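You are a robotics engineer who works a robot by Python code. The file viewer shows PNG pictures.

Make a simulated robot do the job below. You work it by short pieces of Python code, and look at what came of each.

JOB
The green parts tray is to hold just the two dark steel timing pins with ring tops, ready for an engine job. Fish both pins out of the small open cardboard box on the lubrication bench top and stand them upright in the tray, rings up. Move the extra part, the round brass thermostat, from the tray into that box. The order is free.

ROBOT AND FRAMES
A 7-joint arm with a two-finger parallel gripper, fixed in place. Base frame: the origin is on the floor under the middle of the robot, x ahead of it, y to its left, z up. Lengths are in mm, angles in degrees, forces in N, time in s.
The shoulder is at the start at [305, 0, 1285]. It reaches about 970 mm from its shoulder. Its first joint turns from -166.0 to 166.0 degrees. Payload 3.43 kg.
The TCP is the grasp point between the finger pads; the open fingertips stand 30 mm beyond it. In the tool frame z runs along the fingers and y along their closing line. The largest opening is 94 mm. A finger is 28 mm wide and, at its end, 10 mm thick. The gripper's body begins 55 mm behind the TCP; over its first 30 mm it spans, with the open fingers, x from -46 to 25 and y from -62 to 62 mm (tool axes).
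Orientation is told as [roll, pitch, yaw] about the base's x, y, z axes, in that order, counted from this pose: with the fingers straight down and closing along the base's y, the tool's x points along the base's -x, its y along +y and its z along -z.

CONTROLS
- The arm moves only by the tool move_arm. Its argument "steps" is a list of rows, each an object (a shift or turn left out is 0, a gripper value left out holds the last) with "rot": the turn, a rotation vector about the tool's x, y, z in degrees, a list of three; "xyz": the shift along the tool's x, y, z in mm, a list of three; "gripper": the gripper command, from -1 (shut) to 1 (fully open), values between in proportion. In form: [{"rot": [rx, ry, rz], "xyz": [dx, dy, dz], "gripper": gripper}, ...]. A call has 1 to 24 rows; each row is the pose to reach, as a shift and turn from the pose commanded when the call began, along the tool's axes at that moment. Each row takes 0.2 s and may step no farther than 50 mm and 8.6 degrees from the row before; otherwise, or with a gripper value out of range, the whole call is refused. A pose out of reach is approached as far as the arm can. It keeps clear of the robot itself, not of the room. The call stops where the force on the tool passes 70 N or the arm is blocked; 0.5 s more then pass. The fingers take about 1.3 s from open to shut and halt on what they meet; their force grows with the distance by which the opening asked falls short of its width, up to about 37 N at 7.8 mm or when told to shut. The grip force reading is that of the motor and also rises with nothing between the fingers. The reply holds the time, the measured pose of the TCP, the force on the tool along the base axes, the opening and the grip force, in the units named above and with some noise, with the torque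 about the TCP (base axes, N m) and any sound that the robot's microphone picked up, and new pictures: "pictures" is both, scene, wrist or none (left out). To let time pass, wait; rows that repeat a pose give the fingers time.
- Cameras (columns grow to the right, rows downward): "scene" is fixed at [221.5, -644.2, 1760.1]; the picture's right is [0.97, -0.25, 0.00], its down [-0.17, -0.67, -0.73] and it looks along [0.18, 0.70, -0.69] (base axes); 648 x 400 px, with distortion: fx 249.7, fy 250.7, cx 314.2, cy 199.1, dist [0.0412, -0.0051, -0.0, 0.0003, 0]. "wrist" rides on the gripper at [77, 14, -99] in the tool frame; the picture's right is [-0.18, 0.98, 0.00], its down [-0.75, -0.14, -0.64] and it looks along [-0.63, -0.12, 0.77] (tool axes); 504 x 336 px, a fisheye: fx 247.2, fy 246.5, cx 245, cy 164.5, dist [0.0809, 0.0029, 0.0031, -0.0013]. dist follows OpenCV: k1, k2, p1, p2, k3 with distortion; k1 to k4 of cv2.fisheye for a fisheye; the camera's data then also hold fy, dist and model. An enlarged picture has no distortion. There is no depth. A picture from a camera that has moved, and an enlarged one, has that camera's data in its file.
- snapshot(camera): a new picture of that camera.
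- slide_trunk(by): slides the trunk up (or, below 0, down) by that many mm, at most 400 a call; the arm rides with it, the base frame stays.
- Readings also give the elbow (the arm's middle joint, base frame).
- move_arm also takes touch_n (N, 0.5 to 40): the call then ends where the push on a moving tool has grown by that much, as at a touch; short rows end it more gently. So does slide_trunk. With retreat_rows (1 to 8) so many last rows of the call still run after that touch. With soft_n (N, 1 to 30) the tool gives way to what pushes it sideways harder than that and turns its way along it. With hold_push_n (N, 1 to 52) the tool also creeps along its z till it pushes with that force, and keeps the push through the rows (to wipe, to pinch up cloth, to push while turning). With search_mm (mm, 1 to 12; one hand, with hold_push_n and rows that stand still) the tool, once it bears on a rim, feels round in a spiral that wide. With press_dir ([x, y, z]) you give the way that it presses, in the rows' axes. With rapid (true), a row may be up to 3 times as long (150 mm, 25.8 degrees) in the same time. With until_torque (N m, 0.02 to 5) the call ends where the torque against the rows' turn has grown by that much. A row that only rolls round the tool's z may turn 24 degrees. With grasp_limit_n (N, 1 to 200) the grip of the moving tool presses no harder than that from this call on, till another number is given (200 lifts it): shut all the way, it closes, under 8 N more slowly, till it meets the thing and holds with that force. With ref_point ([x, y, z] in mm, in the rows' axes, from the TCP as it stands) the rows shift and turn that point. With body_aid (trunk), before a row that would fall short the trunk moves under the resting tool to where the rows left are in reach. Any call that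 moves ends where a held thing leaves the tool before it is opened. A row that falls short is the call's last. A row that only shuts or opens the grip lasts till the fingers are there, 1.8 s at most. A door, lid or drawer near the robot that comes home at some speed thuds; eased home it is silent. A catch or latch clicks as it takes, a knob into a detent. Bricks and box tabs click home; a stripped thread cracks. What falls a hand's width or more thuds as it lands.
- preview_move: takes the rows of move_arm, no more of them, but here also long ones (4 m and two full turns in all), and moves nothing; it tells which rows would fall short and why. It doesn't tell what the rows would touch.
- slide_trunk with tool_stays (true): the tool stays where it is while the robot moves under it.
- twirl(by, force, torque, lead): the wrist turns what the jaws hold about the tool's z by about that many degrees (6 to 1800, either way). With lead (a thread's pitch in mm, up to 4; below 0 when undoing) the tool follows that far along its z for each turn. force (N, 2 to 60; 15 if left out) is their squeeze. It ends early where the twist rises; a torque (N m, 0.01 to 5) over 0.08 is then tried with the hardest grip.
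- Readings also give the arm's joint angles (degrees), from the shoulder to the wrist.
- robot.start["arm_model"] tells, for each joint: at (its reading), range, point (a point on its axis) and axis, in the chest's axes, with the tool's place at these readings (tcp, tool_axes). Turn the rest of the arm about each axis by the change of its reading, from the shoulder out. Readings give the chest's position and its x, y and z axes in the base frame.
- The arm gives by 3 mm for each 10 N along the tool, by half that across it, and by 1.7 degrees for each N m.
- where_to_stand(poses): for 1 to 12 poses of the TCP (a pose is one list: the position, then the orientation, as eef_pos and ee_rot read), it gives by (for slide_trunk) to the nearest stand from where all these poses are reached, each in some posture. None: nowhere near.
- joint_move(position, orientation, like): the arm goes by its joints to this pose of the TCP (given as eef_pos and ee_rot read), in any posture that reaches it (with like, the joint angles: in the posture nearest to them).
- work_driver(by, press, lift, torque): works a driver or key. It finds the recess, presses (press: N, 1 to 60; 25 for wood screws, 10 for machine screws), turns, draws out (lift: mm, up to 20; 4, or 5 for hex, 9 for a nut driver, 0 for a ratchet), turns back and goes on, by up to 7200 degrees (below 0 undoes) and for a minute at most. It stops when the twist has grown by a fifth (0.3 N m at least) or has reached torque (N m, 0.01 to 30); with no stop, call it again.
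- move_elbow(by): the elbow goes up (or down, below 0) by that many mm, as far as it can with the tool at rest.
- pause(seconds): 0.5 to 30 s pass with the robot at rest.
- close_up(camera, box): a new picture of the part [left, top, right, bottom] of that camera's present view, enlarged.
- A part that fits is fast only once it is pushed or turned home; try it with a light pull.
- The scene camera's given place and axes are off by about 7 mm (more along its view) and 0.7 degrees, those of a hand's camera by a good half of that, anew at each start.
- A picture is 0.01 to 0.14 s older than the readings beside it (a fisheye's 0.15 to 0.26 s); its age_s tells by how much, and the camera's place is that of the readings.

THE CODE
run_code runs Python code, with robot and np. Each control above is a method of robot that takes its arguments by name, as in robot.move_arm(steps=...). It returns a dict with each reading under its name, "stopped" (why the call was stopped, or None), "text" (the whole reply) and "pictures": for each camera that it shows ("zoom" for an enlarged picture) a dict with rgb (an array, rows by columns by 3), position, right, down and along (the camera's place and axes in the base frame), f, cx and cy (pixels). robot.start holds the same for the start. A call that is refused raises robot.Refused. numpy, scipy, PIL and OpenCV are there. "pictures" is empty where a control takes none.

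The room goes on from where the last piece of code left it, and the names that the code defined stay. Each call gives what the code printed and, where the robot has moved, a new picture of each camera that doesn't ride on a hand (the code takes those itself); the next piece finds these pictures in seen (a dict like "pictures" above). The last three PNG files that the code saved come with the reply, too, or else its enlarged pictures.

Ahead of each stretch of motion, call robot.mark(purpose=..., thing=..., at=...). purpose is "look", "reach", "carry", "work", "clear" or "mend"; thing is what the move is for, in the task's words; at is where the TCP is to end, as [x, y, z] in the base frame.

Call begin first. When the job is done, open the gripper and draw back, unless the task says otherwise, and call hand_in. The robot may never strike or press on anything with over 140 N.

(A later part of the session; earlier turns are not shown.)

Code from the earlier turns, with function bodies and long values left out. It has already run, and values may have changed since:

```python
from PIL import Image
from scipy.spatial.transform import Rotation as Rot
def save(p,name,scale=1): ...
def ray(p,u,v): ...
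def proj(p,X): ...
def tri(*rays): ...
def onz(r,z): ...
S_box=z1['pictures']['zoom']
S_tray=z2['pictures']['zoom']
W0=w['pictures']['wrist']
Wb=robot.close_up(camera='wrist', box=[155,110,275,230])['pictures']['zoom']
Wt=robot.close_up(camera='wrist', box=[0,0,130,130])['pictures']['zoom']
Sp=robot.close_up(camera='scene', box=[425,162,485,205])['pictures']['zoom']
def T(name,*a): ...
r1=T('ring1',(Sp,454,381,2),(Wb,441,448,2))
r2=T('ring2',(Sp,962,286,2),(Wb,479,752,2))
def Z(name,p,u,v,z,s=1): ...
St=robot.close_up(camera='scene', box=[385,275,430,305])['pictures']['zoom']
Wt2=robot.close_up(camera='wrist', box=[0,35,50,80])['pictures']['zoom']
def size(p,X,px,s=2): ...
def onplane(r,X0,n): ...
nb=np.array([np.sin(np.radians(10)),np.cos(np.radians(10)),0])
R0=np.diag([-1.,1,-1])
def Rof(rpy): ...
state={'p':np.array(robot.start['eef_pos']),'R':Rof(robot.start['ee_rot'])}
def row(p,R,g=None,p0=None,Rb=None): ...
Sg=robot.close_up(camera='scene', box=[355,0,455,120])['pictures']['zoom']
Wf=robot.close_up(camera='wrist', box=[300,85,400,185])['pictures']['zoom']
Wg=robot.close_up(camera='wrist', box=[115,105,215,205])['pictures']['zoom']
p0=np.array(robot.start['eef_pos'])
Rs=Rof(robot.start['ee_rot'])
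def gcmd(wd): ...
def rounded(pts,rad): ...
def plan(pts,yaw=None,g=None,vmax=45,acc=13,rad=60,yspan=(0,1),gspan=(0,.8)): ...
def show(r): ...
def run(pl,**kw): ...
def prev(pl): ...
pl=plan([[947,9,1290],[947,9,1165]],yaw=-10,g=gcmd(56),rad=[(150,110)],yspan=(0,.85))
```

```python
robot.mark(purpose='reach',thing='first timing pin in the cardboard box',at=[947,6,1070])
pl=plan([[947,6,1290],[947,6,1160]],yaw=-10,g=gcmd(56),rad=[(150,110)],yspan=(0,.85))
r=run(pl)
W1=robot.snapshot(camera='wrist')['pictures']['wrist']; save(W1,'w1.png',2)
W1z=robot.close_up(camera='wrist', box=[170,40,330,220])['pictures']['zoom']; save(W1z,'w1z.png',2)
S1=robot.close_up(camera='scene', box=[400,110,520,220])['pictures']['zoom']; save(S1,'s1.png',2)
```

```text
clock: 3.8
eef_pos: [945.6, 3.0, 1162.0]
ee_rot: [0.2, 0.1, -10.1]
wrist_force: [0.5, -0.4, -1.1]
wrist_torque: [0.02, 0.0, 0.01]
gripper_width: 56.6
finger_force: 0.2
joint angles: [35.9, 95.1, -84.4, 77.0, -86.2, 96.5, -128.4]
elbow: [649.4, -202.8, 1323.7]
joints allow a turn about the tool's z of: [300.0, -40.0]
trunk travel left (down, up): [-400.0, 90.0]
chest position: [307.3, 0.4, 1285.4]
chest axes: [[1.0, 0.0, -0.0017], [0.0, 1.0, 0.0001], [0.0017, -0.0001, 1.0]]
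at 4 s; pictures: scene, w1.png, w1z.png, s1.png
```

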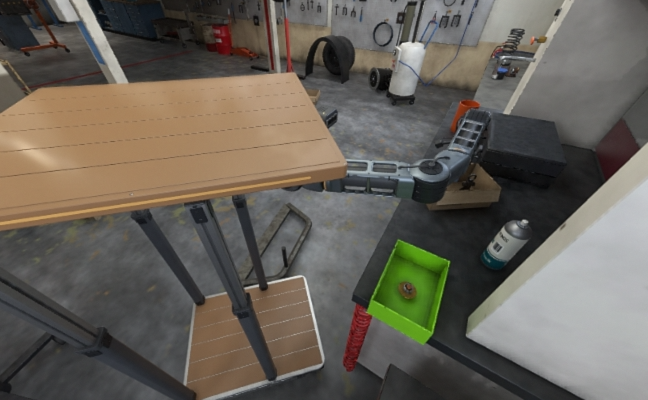

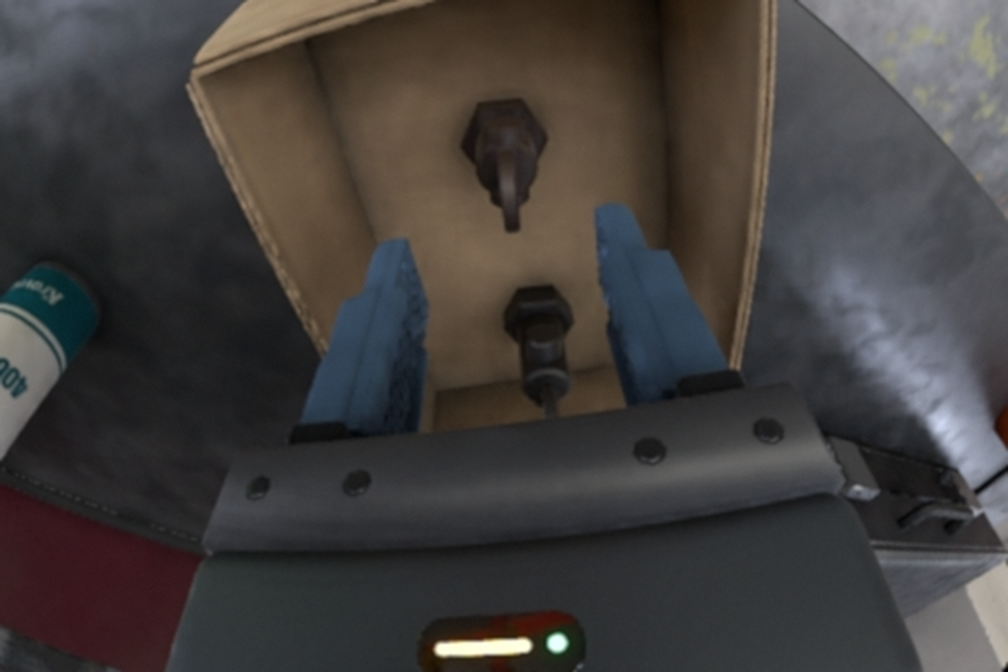

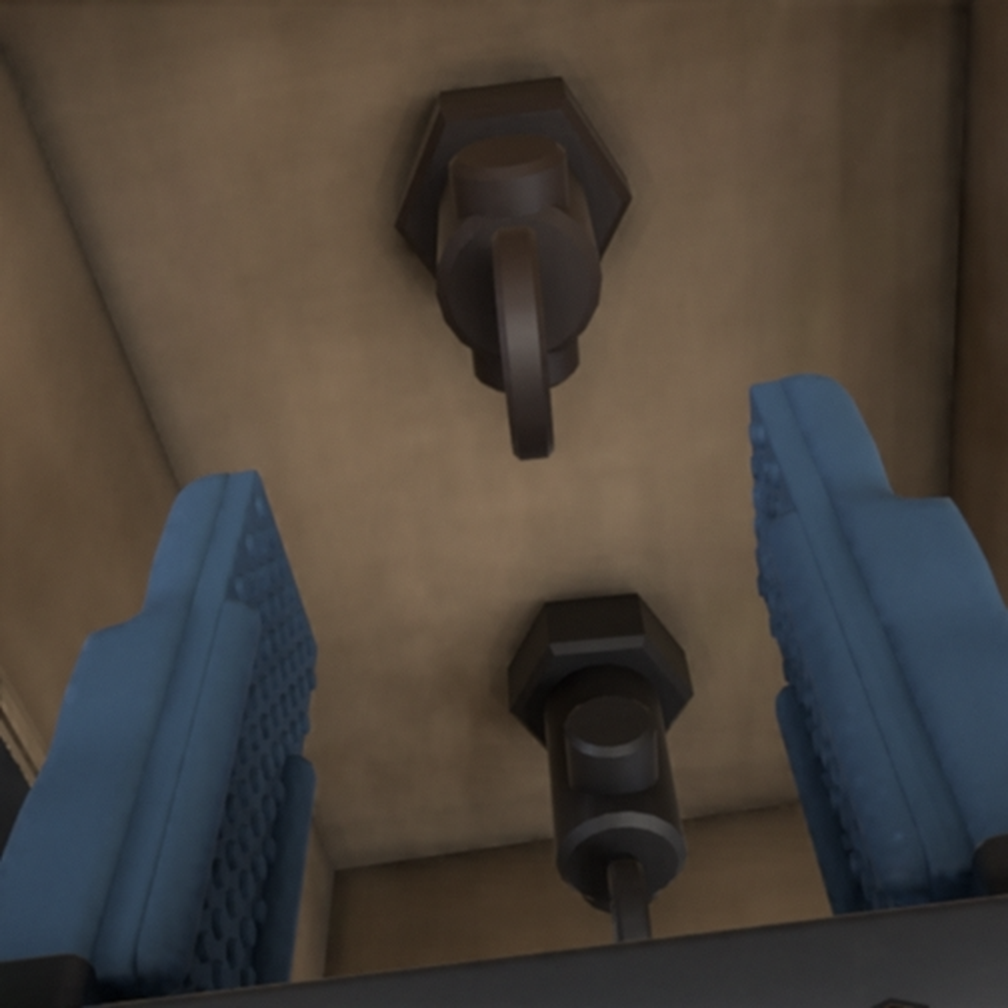

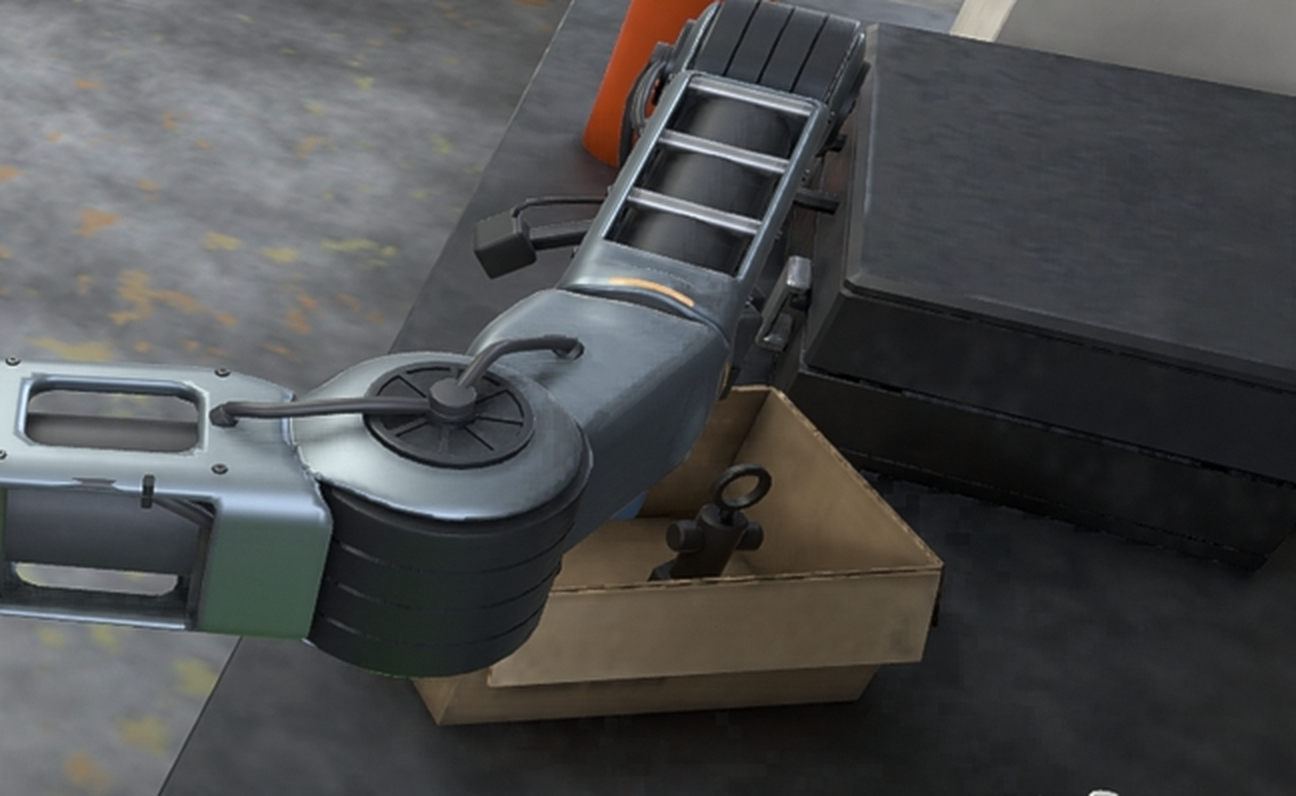

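```python
def toolpose(p):
    # tool pose from the wrist picture's camera data
    Rc=np.stack([p['right'],p['down'],p['along']],1)
    Rc0=np.stack([W0['right'],W0['down'],W0['along']],1)
    Rtc=Rs.T@Rc0; ptc=Rs.T@(W0['position']-p0)
    Rt=Rc@Rtc.T
    return p['position']-Rt@ptc,Rt
tp,Rt=toolpose(W1z); print(tp, Rot.from_matrix(Rt@R0.T).as_euler('xyz',degrees=True)); print(toolpose(W1)[0])
def fix(p,off=(1.2,-4.5,0)):
    q=dict(p); q['position']=p['position']+toolpose(p)[1]@np.array(off); return q
for u,v in ((752,388),(257,473),(316,660)):
    X=onz(ray(W1z,u/2-.25,v/2-.25),tp[2]-30); print('tip',Rt.T@(X-tp))
for nm,a,b in (('raw',W1z,Wb),('fix',fix(W1z),fix(Wb))):
    print(nm)
    T('ring1',(Sp,454,381,2),(a,524,344,2))
    T('ring1 ww',(b,441,448,2),(a,524,344,2))
    T('barend1',(Sp,335,481,2),(a,510,157,2))
    T('barend1 ww',(b,452,344,2),(a,510,157,2))
    T('shaft1',(Sp,424,452,2),(a,519,284,2))
    T('barend2',(Sp,790,411,2),(a,611,722,2))
    T('barend2 ww',(b,488,622,2),(a,611,722,2))
    T('shaft2',(Sp,920,358,2),(a,622,862,2))
    T('shaft2 ww',(b,487,703,2),(a,622,862,2))
    T('base2 corner ww',(b,479,531,2),(a,544,602,2))
    T('base2 corner ww',(b,535,531,2),(a,637,594,2))
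    for u,v in ((441,92),(563,78),(633,197),(395,228),(544,602),(637,594)): Z('base',a,u,v,1014,2)
    for u,v,z in ((513,233,1088),(532,457,1092)): Z('ring',a,u,v,z,2)
```

```text
[ 946.1    4.3 1162.8] [  0.2   0.  -10. ]
[ 946.1    4.3 1162.8]
tip [11.6 32.5 30.1]
tip [ 11.6 -23.4  29.9]
tip [-15.6 -23.9  29.9]
raw
ring1 [ 948.8   10.8 1083.3] [0.9 0.9]
ring1 ww [ 948.1   10.1 1081.4] [1.1 1.1]
barend1 [ 932.1   15.2 1053.5] [1.3 1.3]
barend1 ww [ 930.    15.3 1055. ] [0.9 0.9]
shaft1 [ 948.5   10.6 1062.4] [1.5 1.5]
barend2 [1037.4   -0.8 1065.6] [0.1 0.1]
barend2 ww [1031.    -0.3 1071. ] [1.6 1.6]
shaft2 [1060.    -6.7 1081.8] [0.5 0.5]
shaft2 ww [1049.9   -4.7 1089.4] [2. 2.]
base2 corner ww [1043.7  -14.6 1008.1] [0.2 0.2]
base2 corner ww [1044.3    7.  1013.4] [1.5 1.5]
base [ 927.3    5.1 1014. ]
base [ 932.8   26.4 1014. ]
base [ 957.3   32.3 1014. ]
base [ 946.7  -12.2 1014. ]
base [1039.9  -13.4 1014. ]
base [1045.5    7.8 1014. ]
ring [ 930.6   15.6 1088. ]
ring [ 961.4    7.5 1092. ]
fix
ring1 [ 945.     7.1 1087. ] [0.6 0.6]
ring1 ww [ 945.4    6.2 1083.3] [1. 1.]
barend1 [ 928.7   11.5 1057.3] [0.9 0.9]
barend1 ww [ 927.7   11.2 1056.7] [0.8 0.8]
shaft1 [ 944.8    6.9 1066.2] [1.2 1.2]
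barend2 [1032.5   -4.4 1069.5] [0.1 0.1]
barend2 ww [1027.9   -4.2 1072.7] [1.4 1.4]
shaft2 [1054.9  -10.3 1085.4] [0. 0.]
shaft2 ww [1047.8   -8.9 1089.9] [1.7 1.7]
base2 corner ww [1040.   -18.2 1010.8] [0.1 0.1]
base2 corner ww [1041.1    3.1 1015.4] [1.3 1.3]
base [ 925.3    0.8 1014. ]
base [ 930.9   22.1 1014. ]
base [ 955.3   28.1 1014. ]
base [ 944.7  -16.4 1014. ]
base [1037.9  -17.6 1014. ]
base [1043.5    3.6 1014. ]
ring [ 928.6   11.3 1088. ]
ring [ 959.4    3.3 1092. ]
at 4 s; pictures: none, as the robot has not moved
```

```python
state['p']=np.array([946.1,4.3,1162.6])
robot.mark(purpose='reach',thing='first timing pin in the cardboard box',at=[946,6.5,1068])
pl=plan([[946,6.5,1130],[946,6.5,1068]],yaw=-14,g=state['g'],vmax=26,acc=9,rad=20,yspan=(0,.6))
pl.append((pl[-1][0],pl[-1][1],-1))
r=run(pl)
W2=robot.snapshot(camera='wrist')['pictures']['wrist']; save(W2,'w2.png',2); print(toolpose(W2)[0])
```

```text
clock: 6.2
eef_pos: [944.8, 8.5, 1068.1]
ee_rot: [0.0, 0.1, -14.2]
wrist_force: [1.6, -0.5, 1.8]
wrist_torque: [-0.04, -0.03, -0.02]
gripper_width: 37.3
finger_force: 36.8
joint angles: [36.0, 88.6, -89.7, 78.8, -91.3, 90.0, -123.0]
elbow: [653.0, -207.4, 1276.2]
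joints allow a turn about the tool's z of: [290.0, -40.0]
trunk travel left (down, up): [-400.0, 90.0]
chest position: [307.3, 0.4, 1285.5]
chest axes: [[1.0, 0.0, -0.0017], [0.0, 1.0, 0.0002], [0.0017, -0.0002, 1.0]]
[ 943.7    8.5 1067.9]
at 6 s; pictures: scene, w2.png
```

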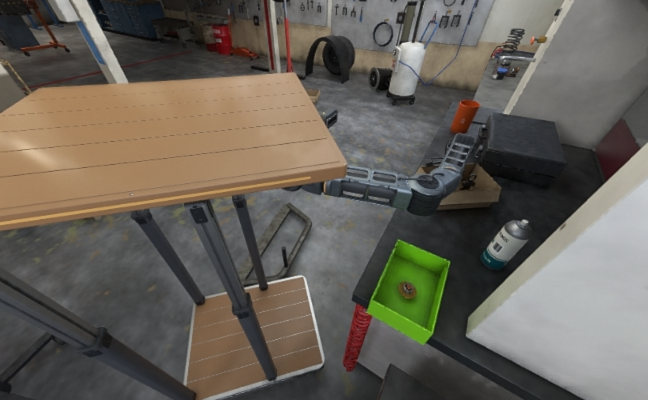

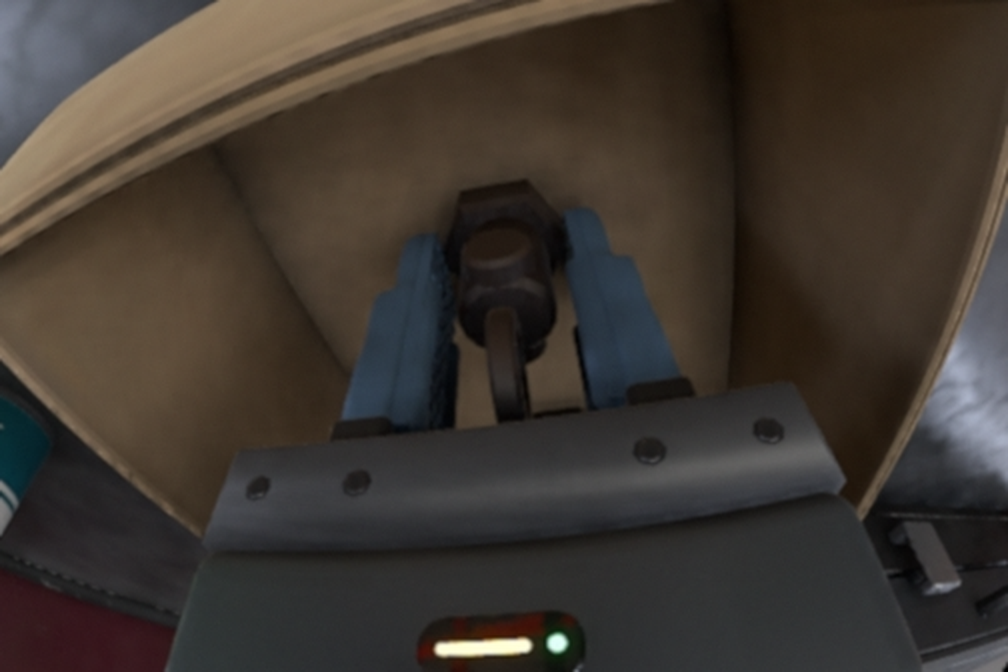

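```python
W2z=robot.close_up(camera='wrist', box=[190,75,315,215])['pictures']['zoom']
im=np.clip((W2z['rgb']/255.)**0.55*255,0,255).astype(np.uint8); Image.fromarray(im).resize((1008,1008),Image.LANCZOS).save('w2z.png')
print(toolpose(W2z)[0])
im=np.clip((W1z['rgb']/255.)**0.55*255,0,255).astype(np.uint8); Image.fromarray(im).resize((1008,1008),Image.LANCZOS).save('w1zb.png')
im=np.clip((Wb['rgb']/255.)**0.55*255,0,255).astype(np.uint8); Image.fromarray(im[130:420,150:340]).resize((760,1160),Image.LANCZOS).save('wbb.png')
```

```text
[ 943.7    8.5 1067.9]
at 6 s; pictures: w2z.png, w1zb.png, wbb.png
```

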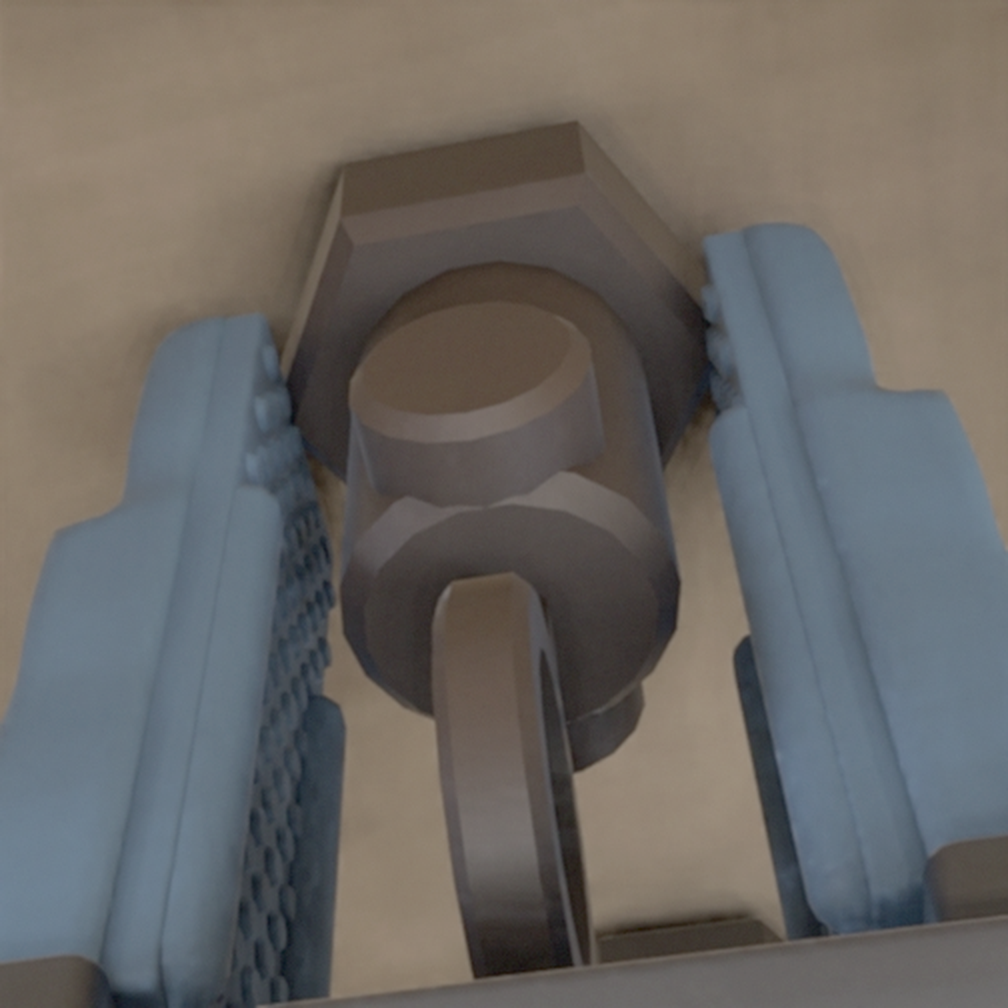

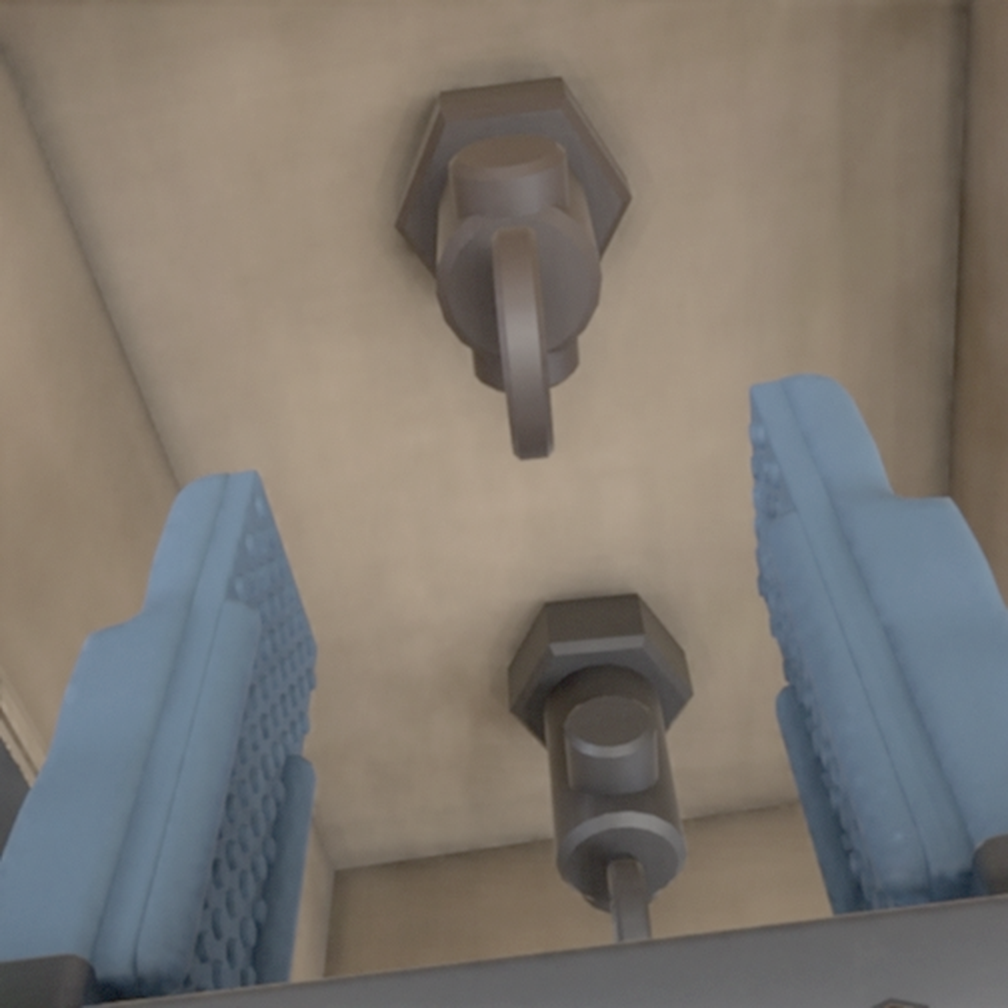

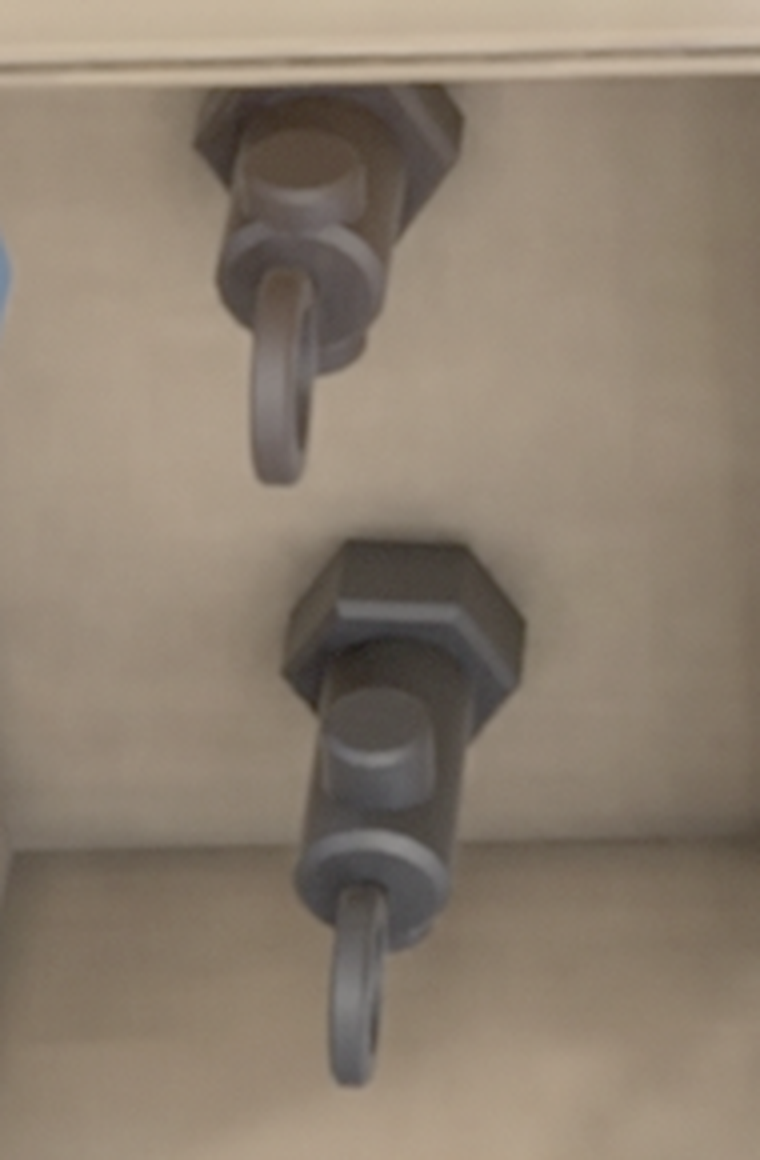

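```python
a,b=fix(W1z),fix(W2z)
T('bot L',(a,441,92,2),(b,342,166,2));T('bot R',(a,563,78,2),(b,578,122,2))
T('top L',(a,449,126,2),(b,357,243,2));T('top R',(a,558,115,2),(b,577,207,2))
T('bar',(a,510,157,2),(b,466,358,2));T('shaft',(a,519,284,2),(b,511,610,2))
for z in (1015,1020,1025):
    print(z,np.linalg.norm(Z('',b,342,166,z,2)-Z('',b,578,122,z,2)),np.linalg.norm(Z('',a,441,92,z,2)-Z('',a,563,78,z,2)))
tp,Rt=toolpose(W2z)
for z in (1018,1022):
    X=onz(ray(b,578/2-.25,122/2-.25),z)
    print(X,onplane(ray(b,585/2-.25,175/2-.25),X,Rt[:,0]), onplane(ray(b,577/2-.25,207/2-.25),X-2*Rt[:,0],Rt[:,0]))
for u,v in ((705,237),(265,316)):
    X=onz(ray(b,u/2-.25,v/2-.25),tp[2]-30); print('tip',Rt.T@(X-tp))
for z in (1062,1066,1070): print(z,Rt.T@(onz(ray(b,511/2,610/2),z)-tp))
```

```text
bot L [ 923.6    1.7 1021.4] [0. 0.]
bot R [ 929.5   22.3 1019.7] [0. 0.]
top L [ 927.1    1.9 1030.6] [0. 0.]
top R [ 932.5   20.1 1029.2] [0.3 0.3]
bar [ 928.4   11.7 1055.4] [0.2 0.2]
shaft [ 944.2    7.7 1065.2] [0.2 0.2]
 [ 926.1    0.1 1015. ]
 [ 931.4   21.8 1015. ]
 [ 925.1    1.  1015. ]
 [ 930.6   22.2 1015. ]
1015 22.36144975064787 21.926128839050133
 [ 924.2    1.3 1020. ]
 [ 929.3   22.3 1020. ]
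 [ 923.9    1.5 1020. ]
 [ 929.4   22.3 1020. ]
1020 21.622460465993314 21.48081306185269
 [ 922.3    2.5 1025. ]
 [ 927.3   22.8 1025. ]
 [ 922.8    2.  1025. ]
 [ 928.2   22.4 1025. ]
1025 20.883471181338763 21.03549728465525
[ 930.2   22.1 1018. ] [ 930.2   22.  1029.2] [ 931.8   20.5 1030.8]
[ 928.5   22.5 1022. ] [ 928.5   22.4 1032.9] [ 930.2   21.  1034.4]
tip [13.2 18.7 30. ]
tip [ 12.9 -18.6  30. ]
1062 [-3.4 -0.8  5.9]
1066 [-0.2 -0.4  1.9]
1070 [ 2.9  0.  -2.1]
at 6 s; pictures: none, as the robot has not moved
```

```python
robot.mark(purpose='mend',thing='first timing pin: grip the shaft above its foot',at=[946,6.5,1078])
p=state['p'].copy(); y=state['yaw']
pl=[(p,y,gcmd(46)),(p+[0,0,5],y,gcmd(46)),(p+[0,0,10],y,gcmd(46)),(p+[0,0,10],y,-1)]
r=run(pl)
def bright(p,name,gm=0.6):
    im=np.clip((p['rgb']/255.)**gm*255,0,255).astype(np.uint8); Image.fromarray(im).resize((im.shape[1]*2,im.shape[0]*2),Image.LANCZOS).save(name)
W3z=robot.close_up(camera='wrist', box=[190,75,315,215])['pictures']['zoom']; bright(W3z,'w3z.png'); print(toolpose(W3z)[0])
```

```text
clock: 8.9
eef_pos: [943.2, 8.6, 1076.8]
ee_rot: [0.0, -0.1, -14.2]
wrist_force: [-1.0, -0.6, 0.9]
wrist_torque: [-0.02, -0.01, 0.04]
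gripper_width: 25.3
finger_force: 36.7
joint angles: [36.1, 89.4, -89.3, 79.0, -90.9, 90.4, -122.9]
elbow: [652.9, -206.5, 1283.1]
joints allow a turn about the tool's z of: [290.0, -40.0]
trunk travel left (down, up): [-400.0, 90.0]
chest position: [307.3, 0.4, 1285.4]
chest axes: [[1.0, 0.0, -0.0017], [0.0, 1.0, 0.0001], [0.0017, -0.0001, 1.0]]
[ 945.3    8.5 1077.2]
at 9 s; pictures: scene, w3z.png
```

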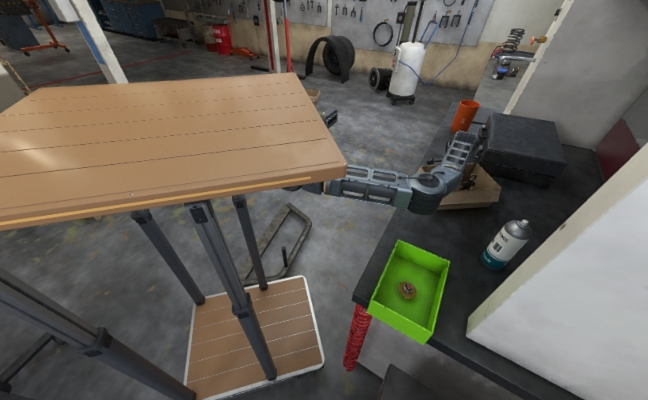

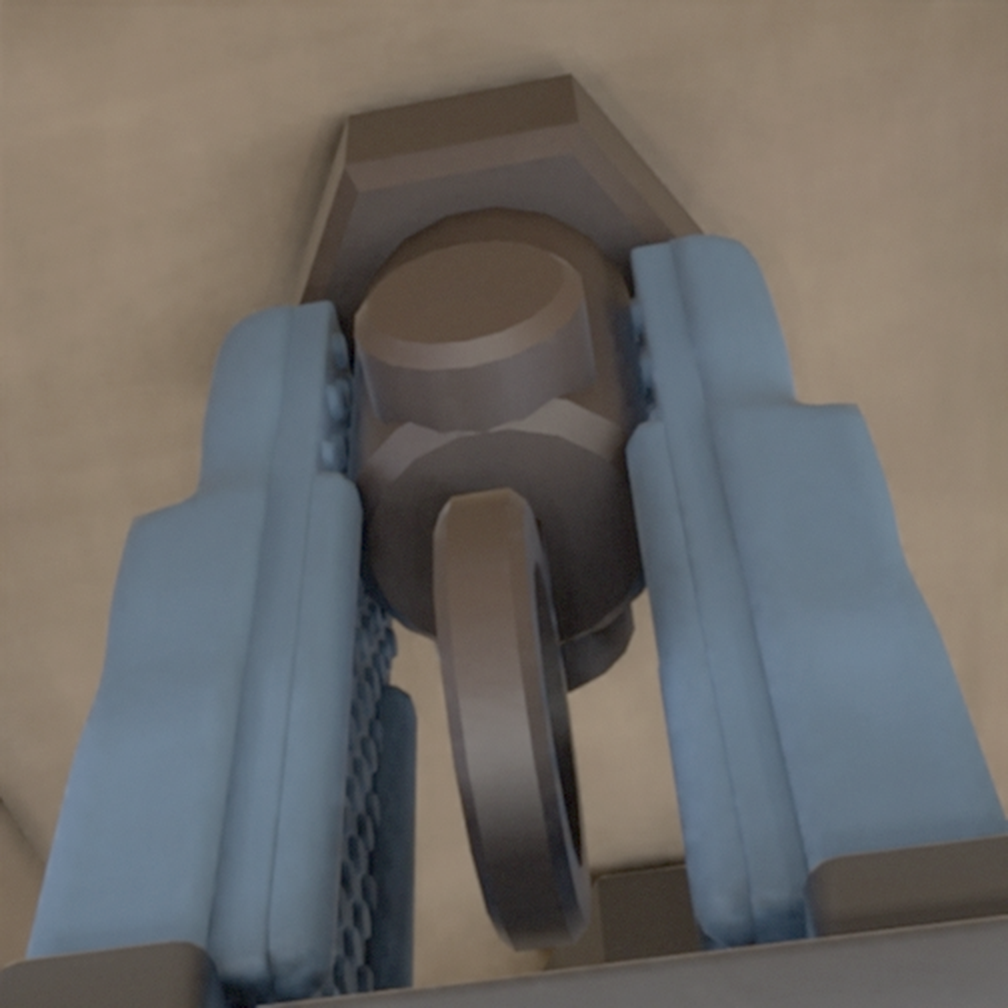

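```python
state['p']=np.array([944.5,8.5,1077.3])
pl=plan([[944.5,8.5,1222],[650,-344,1222],[650,-344,1160]],yaw=-28,rad=[(50,110),(100,50)],yspan=(.15,.9),vmax=45,acc=12)
for x in pl: print(x[0],round(x[1],1))
rr=robot.preview_move(steps=[row(p,Rof([0,0,y]),g) for p,y,g in pl]); print(len(pl),rr['text'])
if 'every row' in rr['text']:
    robot.mark(purpose='carry',thing='first timing pin to the green parts tray',at=[650,-344,1078])
    r=run(pl)
    W4=robot.snapshot(camera='wrist')['pictures']['wrist']; save(W4,'w4.png',2); print(toolpose(W4)[0])
    S4=robot.close_up(camera='scene', box=[345,200,500,350])['pictures']['zoom']; save(S4,'s4.png',2)
```

```text
[ 944.5    8.5 1088.8] -14.0
[ 944.5    8.5 1111.9] -14.0
[ 944.5    8.5 1146.5] -14.0
[ 942.     5.5 1189.1] -14.1
[ 920.   -20.8 1213.6] -14.7
[ 892.7  -53.4 1221. ] -15.9
[ 865.   -86.6 1222. ] -17.5
[ 837.3 -119.8 1222. ] -19.3
[ 809.6 -153.  1222. ] -21.3
[ 781.9 -186.1 1222. ] -23.2
[ 754.2 -219.3 1222. ] -25.0
[ 726.4 -252.5 1222. ] -26.5
[ 698.7 -285.7 1221.2] -27.5
[ 671.6 -318.2 1213.2] -28.0
[ 653.8 -339.4 1193.5] -28.0
[ 650.  -344.  1171.5] -28.0
[ 650. -344. 1160.] -28.0
17 every row is in reach
clock: 12.7
eef_pos: [648.6, -346.2, 1158.1]
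ee_rot: [-0.1, 0.3, -28.2]
wrist_force: [-0.3, 0.0, -2.5]
wrist_torque: [-0.03, -0.05, -0.02]
gripper_width: 25.3
finger_force: 37.1
joint angles: [97.0, 96.2, -82.7, 111.6, -81.4, 94.6, -136.5]
elbow: [291.5, -402.0, 1333.5]
joints allow a turn about the tool's z of: [180.0, -30.0]
trunk travel left (down, up): [-400.0, 90.0]
chest position: [306.1, -1.3, 1281.9]
chest axes: [[1.0, -0.0001, -0.0013], [0.0001, 1.0, 0.0009], [0.0013, -0.0009, 1.0]]
[ 649.9 -345.9 1159.7]
at 13 s; pictures: scene, w4.png, s4.png
```

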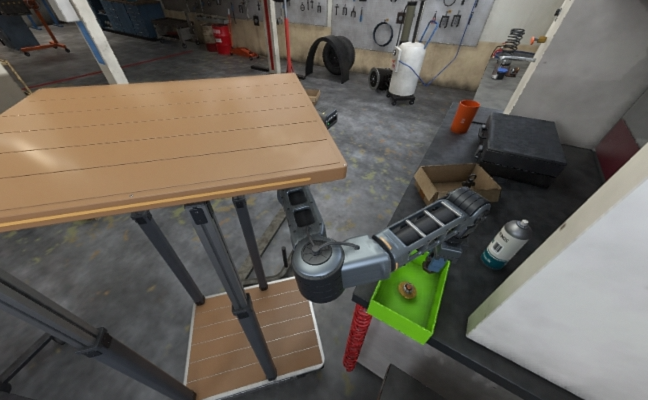

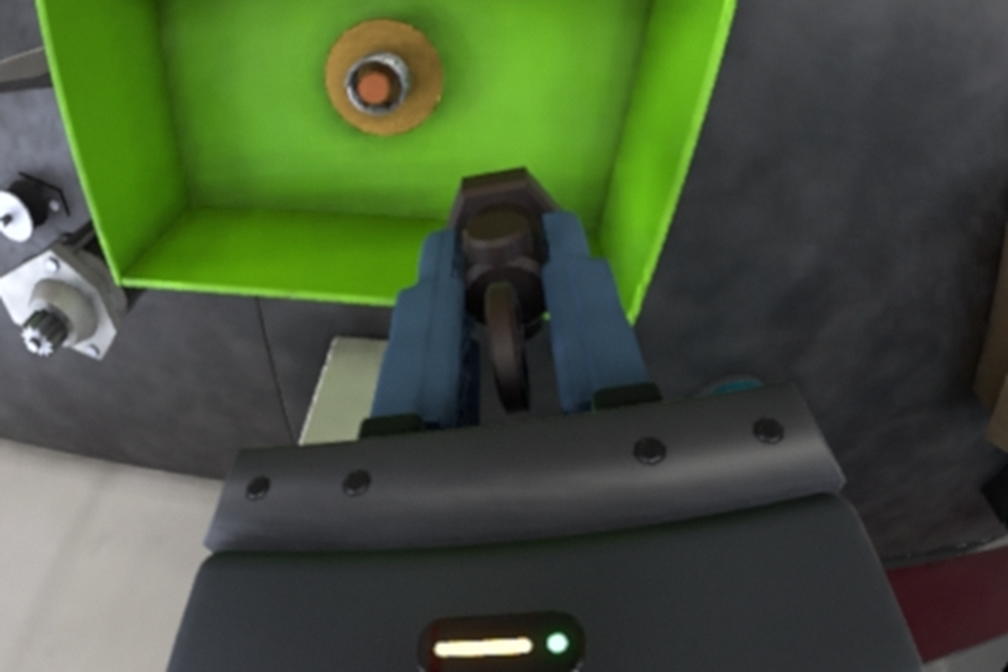

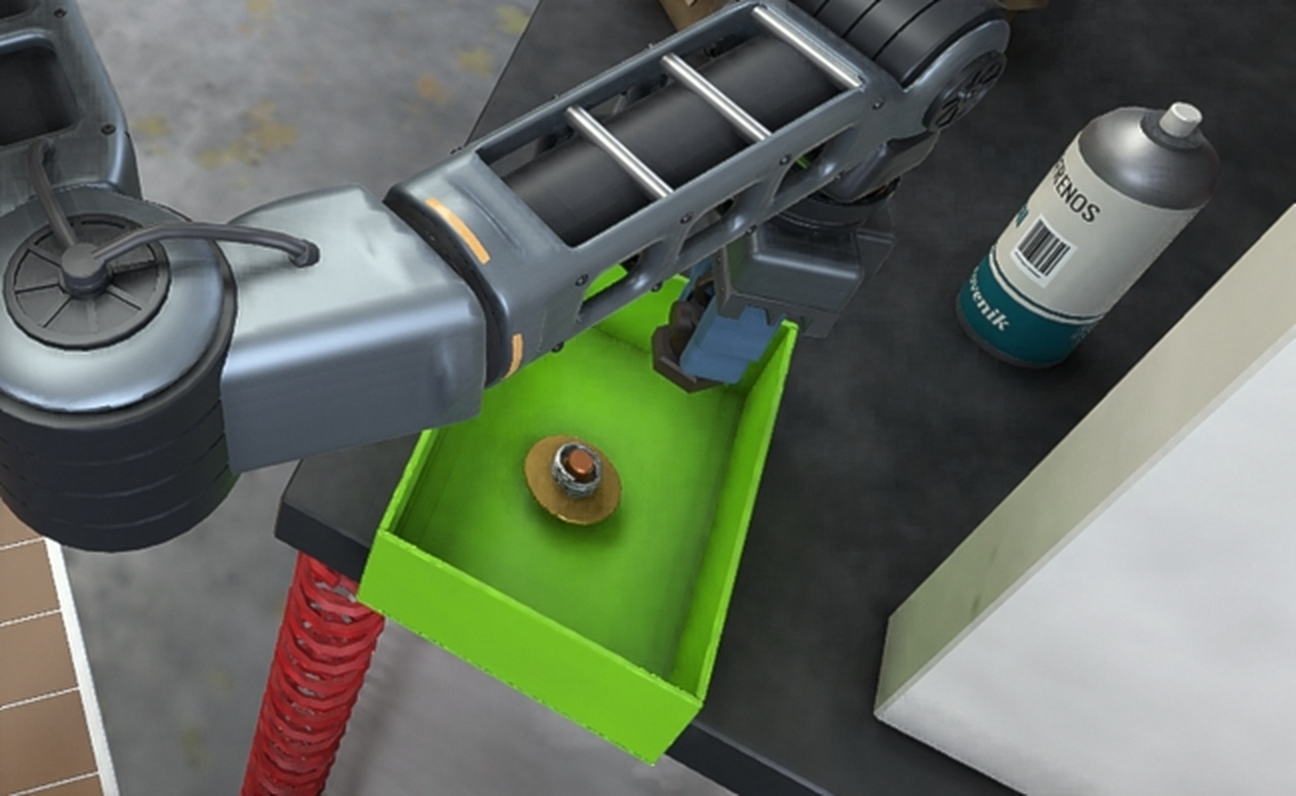

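```python
W4t=robot.close_up(camera='wrist', box=[150,0,235,80])['pictures']['zoom']; save(W4t,'w4t.png',2)
W4r=robot.close_up(camera='wrist', box=[270,90,360,180])['pictures']['zoom']; save(W4r,'w4r.png',2)
W4l=robot.close_up(camera='wrist', box=[35,75,125,165])['pictures']['zoom']; save(W4l,'w4l.png',2)
for p in (W4t,W4r,W4l): print(toolpose(p)[0],p['f'],p['cx'],p['cy'])
```

```text
[ 649.9 -345.9 1159.7] 1164.5 539.8 915.3
[ 649.9 -345.9 1159.7] 1248.9 -126.8 414.9
[ 649.9 -345.9 1159.7] 883.1 959.6 455.8
at 13 s; pictures: w4t.png, w4r.png, w4l.png
```

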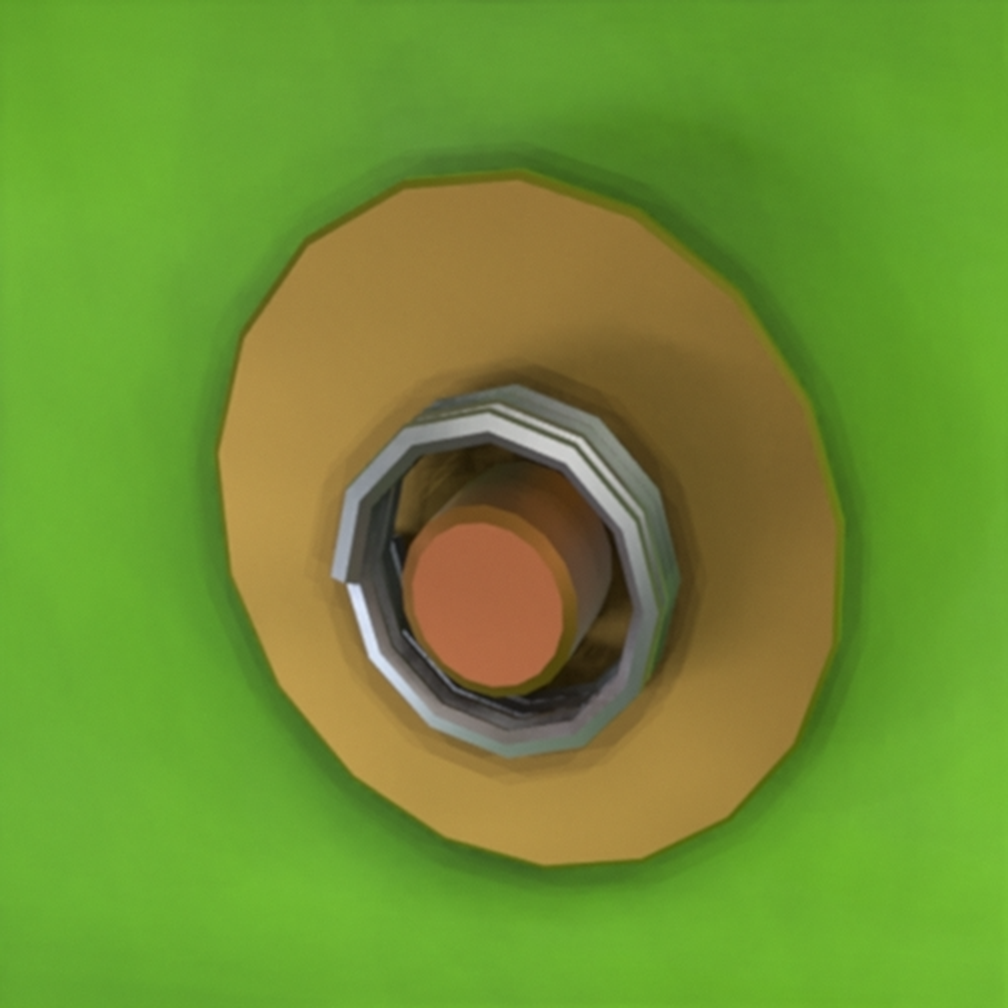

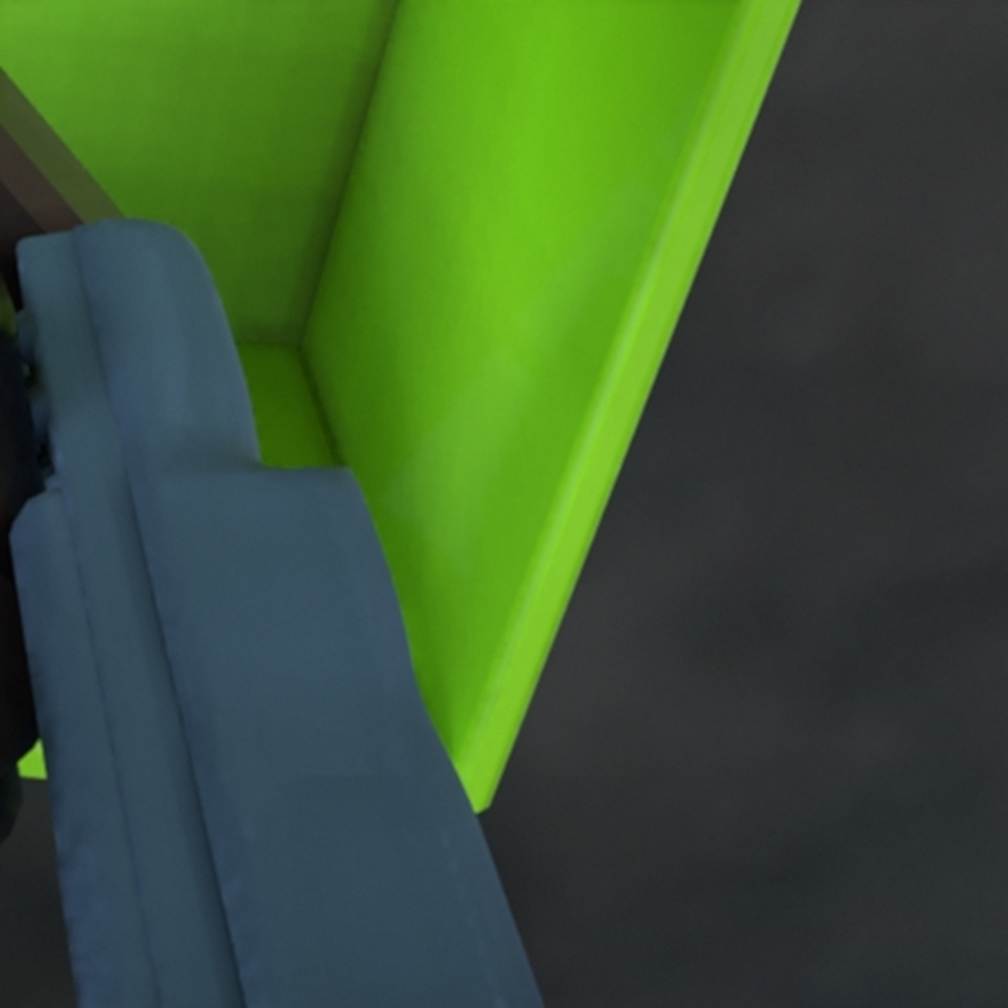

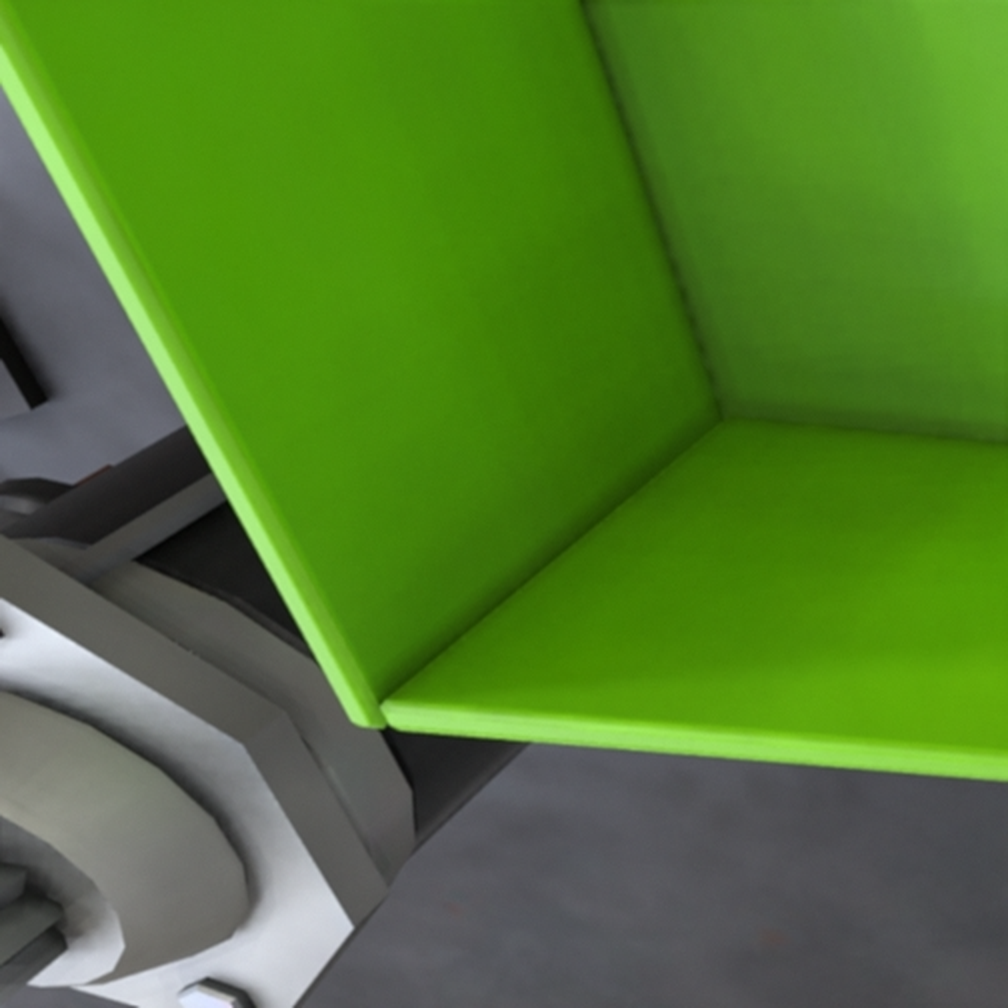

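```python
from scipy.optimize import least_squares
obs={
'boxA':[(S_box,137,131,1),(Wb,718,290,2)],
'boxC':[(S_box,526,241,1),(Wb,250,900,2)],
'boxD':[(Sp,335,555,2),(W1,196,70,2)],
'ring1':[(Sp,454,381,2),(Wb,441,448,2),(W1z,524,344,2)],
'shaft1':[(Sp,424,452,2),(Wb,450,402,2),(W1z,519,284,2)],
'bar1':[(Sp,335,481,2),(Wb,452,344,2),(W1z,510,157,2)],
'ring2':[(Sp,962,286,2),(Wb,479,752,2)],
'shaft2':[(Sp,920,358,2),(Wb,487,703,2),(W1z,622,862,2)],
'bar2':[(Sp,790,411,2),(Wb,488,622,2),(W1z,611,722,2)],
'base2L':[(Wb,473,530,2),(W1z,544,602,2)],
'base2R':[(Wb,535,532,2),(W1z,637,594,2)],
'base2top':[(Wb,499,563,2),(W1z,596,652,2)],
'trayFL':[(S_tray,280,34,1),(Wt,550,555,2)],
'trayFR':[(S_tray,449,104,1),(Wt,540,847,2),(W4r,484,809,2)],
'trayNR':[(S_tray,389,341,1),(W4l,366,722,2)],
'floorFR':[(S_tray,417,149,1),(W4r,301,346,2)],
'floorNR':[(Wt,64,513,2),(W4l,722,418,2)],
'thtop':[(St,686,303,2),(Wt2,438,556,2),(W4t,487,603,2)],
'thend':[(St,655,398,2),(Wt2,374,510,2),(W4t,340,578,2)],
'thdisc':[(St,647,398,2),(Wt2,528,533,2),(W4t,528,520,2)],
}
tips=[(Wf,258,222,14,47),(Wf,245,550,-14,47),(Wg,635,228,14,-47),(Wg,765,528,-14,-47),(W1z,752,388,14,28.3),(W1z,257,473,14,-28.3),(W1z,316,660,-14,-28.3),(W2z,705,237,14,18.65),(W2z,265,316,14,-18.65),(W3z,632,250,14,12.65),(W3z,333,302,14,-12.65)]
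isw=lambda p: abs(p['position'][2]-1760.1)>1
keys=sorted({tuple(np.round(p['position'],1)) for v in obs.values() for p,*_ in v if isw(p)})
def corr(p,x,usepose=True):
    q=dict(p)
    if isw(p):
        tp,Rt=toolpose(p); dR=Rot.from_rotvec(Rt@x[3:6],degrees=True).as_matrix(); dp=Rt@x[:3]
        k=tuple(np.round(p['position'],1))
        if usepose and k in keys: dp=dp+x[14+3*keys.index(k):17+3*keys.index(k)]
    else:
        dR=Rot.from_rotvec(x[9:12],degrees=True).as_matrix(); dp=x[6:9]
    q['position']=p['position']+dp
    for k in ('right','down','along'): q[k]=dR@p[k]
    return q
def rr_(p,u,v,s): return ray(p,u/s-(0.5-0.5/s),v/s-(0.5-0.5/s))
def res(x,pr=False):
    out=list(x[:3]/2.5)+list(x[3:6]/.25)+list(x[6:9]/5)+list(x[9:12]/.45)+list(x[12:14]/.7)+list(x[14:]/.8)
    for n,v in obs.items():
        rs=[rr_(corr(p,x),u,vv,s) for p,u,vv,s in v]
        X,e=tri(*rs)
        if pr: print(n,X,np.round(e,1))
        for o,d in rs: out+=list((np.eye(3)-np.outer(d,d))@(X-o)/.7)
    for p,u,v,tx,ty in tips:
        tp,Rt=toolpose(p); o,d=rr_(corr(p,x,False),u,v,2)
        X=tp+Rt@np.array([tx-np.sign(tx)*x[12],ty+np.sign(ty)*x[13],30])
        out+=list((np.eye(3)-np.outer(d,d))@(X-o)/.4)
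    return np.array(out)
sol=least_squares(res,np.zeros(14+3*len(keys))); cal=sol.x
print(np.round(cal,2).tolist()); _=res(cal,True)
```

```text
[4.13, -4.28, -2.92, 0.02, -0.27, -0.07, 1.93, -6.03, 1.79, -0.08, -0.21, 0.67, 0.38, 0.3, -0.18, 0.67, 0.21, 0.17, 0.21, 0.28, -0.03, -0.72, -0.54]
boxA [ 883.2  101.6 1117.5] [0.1 0.1]
boxC [1098.9 -102.2 1120. ] [0.2 0.2]
boxD [ 855.4  -62.2 1117.9] [0.2 0.2]
ring1 [ 941.5    7.5 1091.6] [0.  0.1 0.1]
shaft1 [ 941.5    7.5 1070.5] [0.6 0.2 0.3]
bar1 [ 925.7   11.7 1061.9] [0.4 0.6 0.4]
ring2 [1049.9   -9.5 1111.8] [0.2 0.2]
shaft2 [1049.7   -9.3 1091.1] [0.1 0.5 0.5]
bar2 [1027.4   -4.  1075.8] [0.4 0.3 0.2]
base2L [1030.4  -15.9 1026. ] [0.2 0.2]
base2R [1037.4    4.2 1023.5] [0.1 0.1]
base2top [1041.8   -8.4 1033.2] [0.8 0.8]
trayFL [ 614.1 -223.6 1098.7] [0. 0.]
trayFR [ 726.1 -332.9 1099.4] [0.4 0.5 0.7]
trayNR [ 559.9 -499.6 1098.4] [0.4 0.4]
floorFR [ 721.4 -333.9 1025. ] [0. 0.]
floorNR [ 560.5 -491.2 1031.7] [0. 0.]
thtop [ 586.8 -361.3 1058.9] [0.7 0.1 0.5]
thend [ 578.3 -369.6 1056.3] [0.3 0.8 0.7]
thdisc [ 586.2 -361.4 1038.1] [0.8 0.3 1. ]
at 13 s; pictures: none, as the robot has not moved
```

```python
state['p']=np.array([649.5,-346,1159.2])
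robot.mark(purpose='carry',thing='first timing pin, set upright in the green tray',at=[650.5,-345,1076])
r=run(plan([[650.5,-345,1086]],vmax=26,acc=9))
p=state['p'].copy(); y=state['yaw']
r=run([(p-[0,0,3*k],y,None) for k in range(1,7)],touch_n=4)
W5=robot.snapshot(camera='wrist')['pictures']['wrist']; save(W5,'w5.png',2); print(toolpose(W5)[0])
```

```text
clock: 14.2
eef_pos: [652.2, -343.0, 1086.4]
ee_rot: [-0.1, 0.3, -28.1]
wrist_force: [-0.9, 0.8, -2.8]
wrist_torque: [0.0, 0.0, -0.02]
gripper_width: 25.3
finger_force: 36.9
joint angles: [96.6, 91.0, -89.5, 112.8, -88.7, 90.2, -135.7]
elbow: [296.7, -404.4, 1293.7]
joints allow a turn about the tool's z of: [310.0, -30.0]
trunk travel left (down, up): [-400.0, 90.0]
chest position: [306.1, -1.2, 1281.8]
chest axes: [[1.0, 0.0, -0.0013], [0.0, 1.0, 0.0009], [0.0013, -0.0009, 1.0]]
clock: 15.8
eef_pos: [653.1, -343.4, 1074.9]
ee_rot: [-0.1, 0.3, -28.2]
wrist_force: [-0.8, 0.0, -2.9]
wrist_torque: [0.01, 0.02, -0.02]
gripper_width: 25.3
finger_force: 37.1
joint angles: [96.6, 90.4, -90.5, 112.7, -89.8, 89.6, -135.8]
elbow: [296.9, -406.0, 1288.3]
joints allow a turn about the tool's z of: [300.0, -30.0]
trunk travel left (down, up): [-399.0, 91.0]
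chest position: [306.1, -1.2, 1281.8]
chest axes: [[1.0, 0.0, -0.0013], [0.0, 1.0, 0.0009], [0.0013, -0.0009, 1.0]]
stopped in row 6: the force on the tool changed by as much as was asked; the commanded pose now lies on the row's line, as far along as the tool got
[ 653.7 -343.8 1076.7]
at 16 s; pictures: scene, w5.png
```

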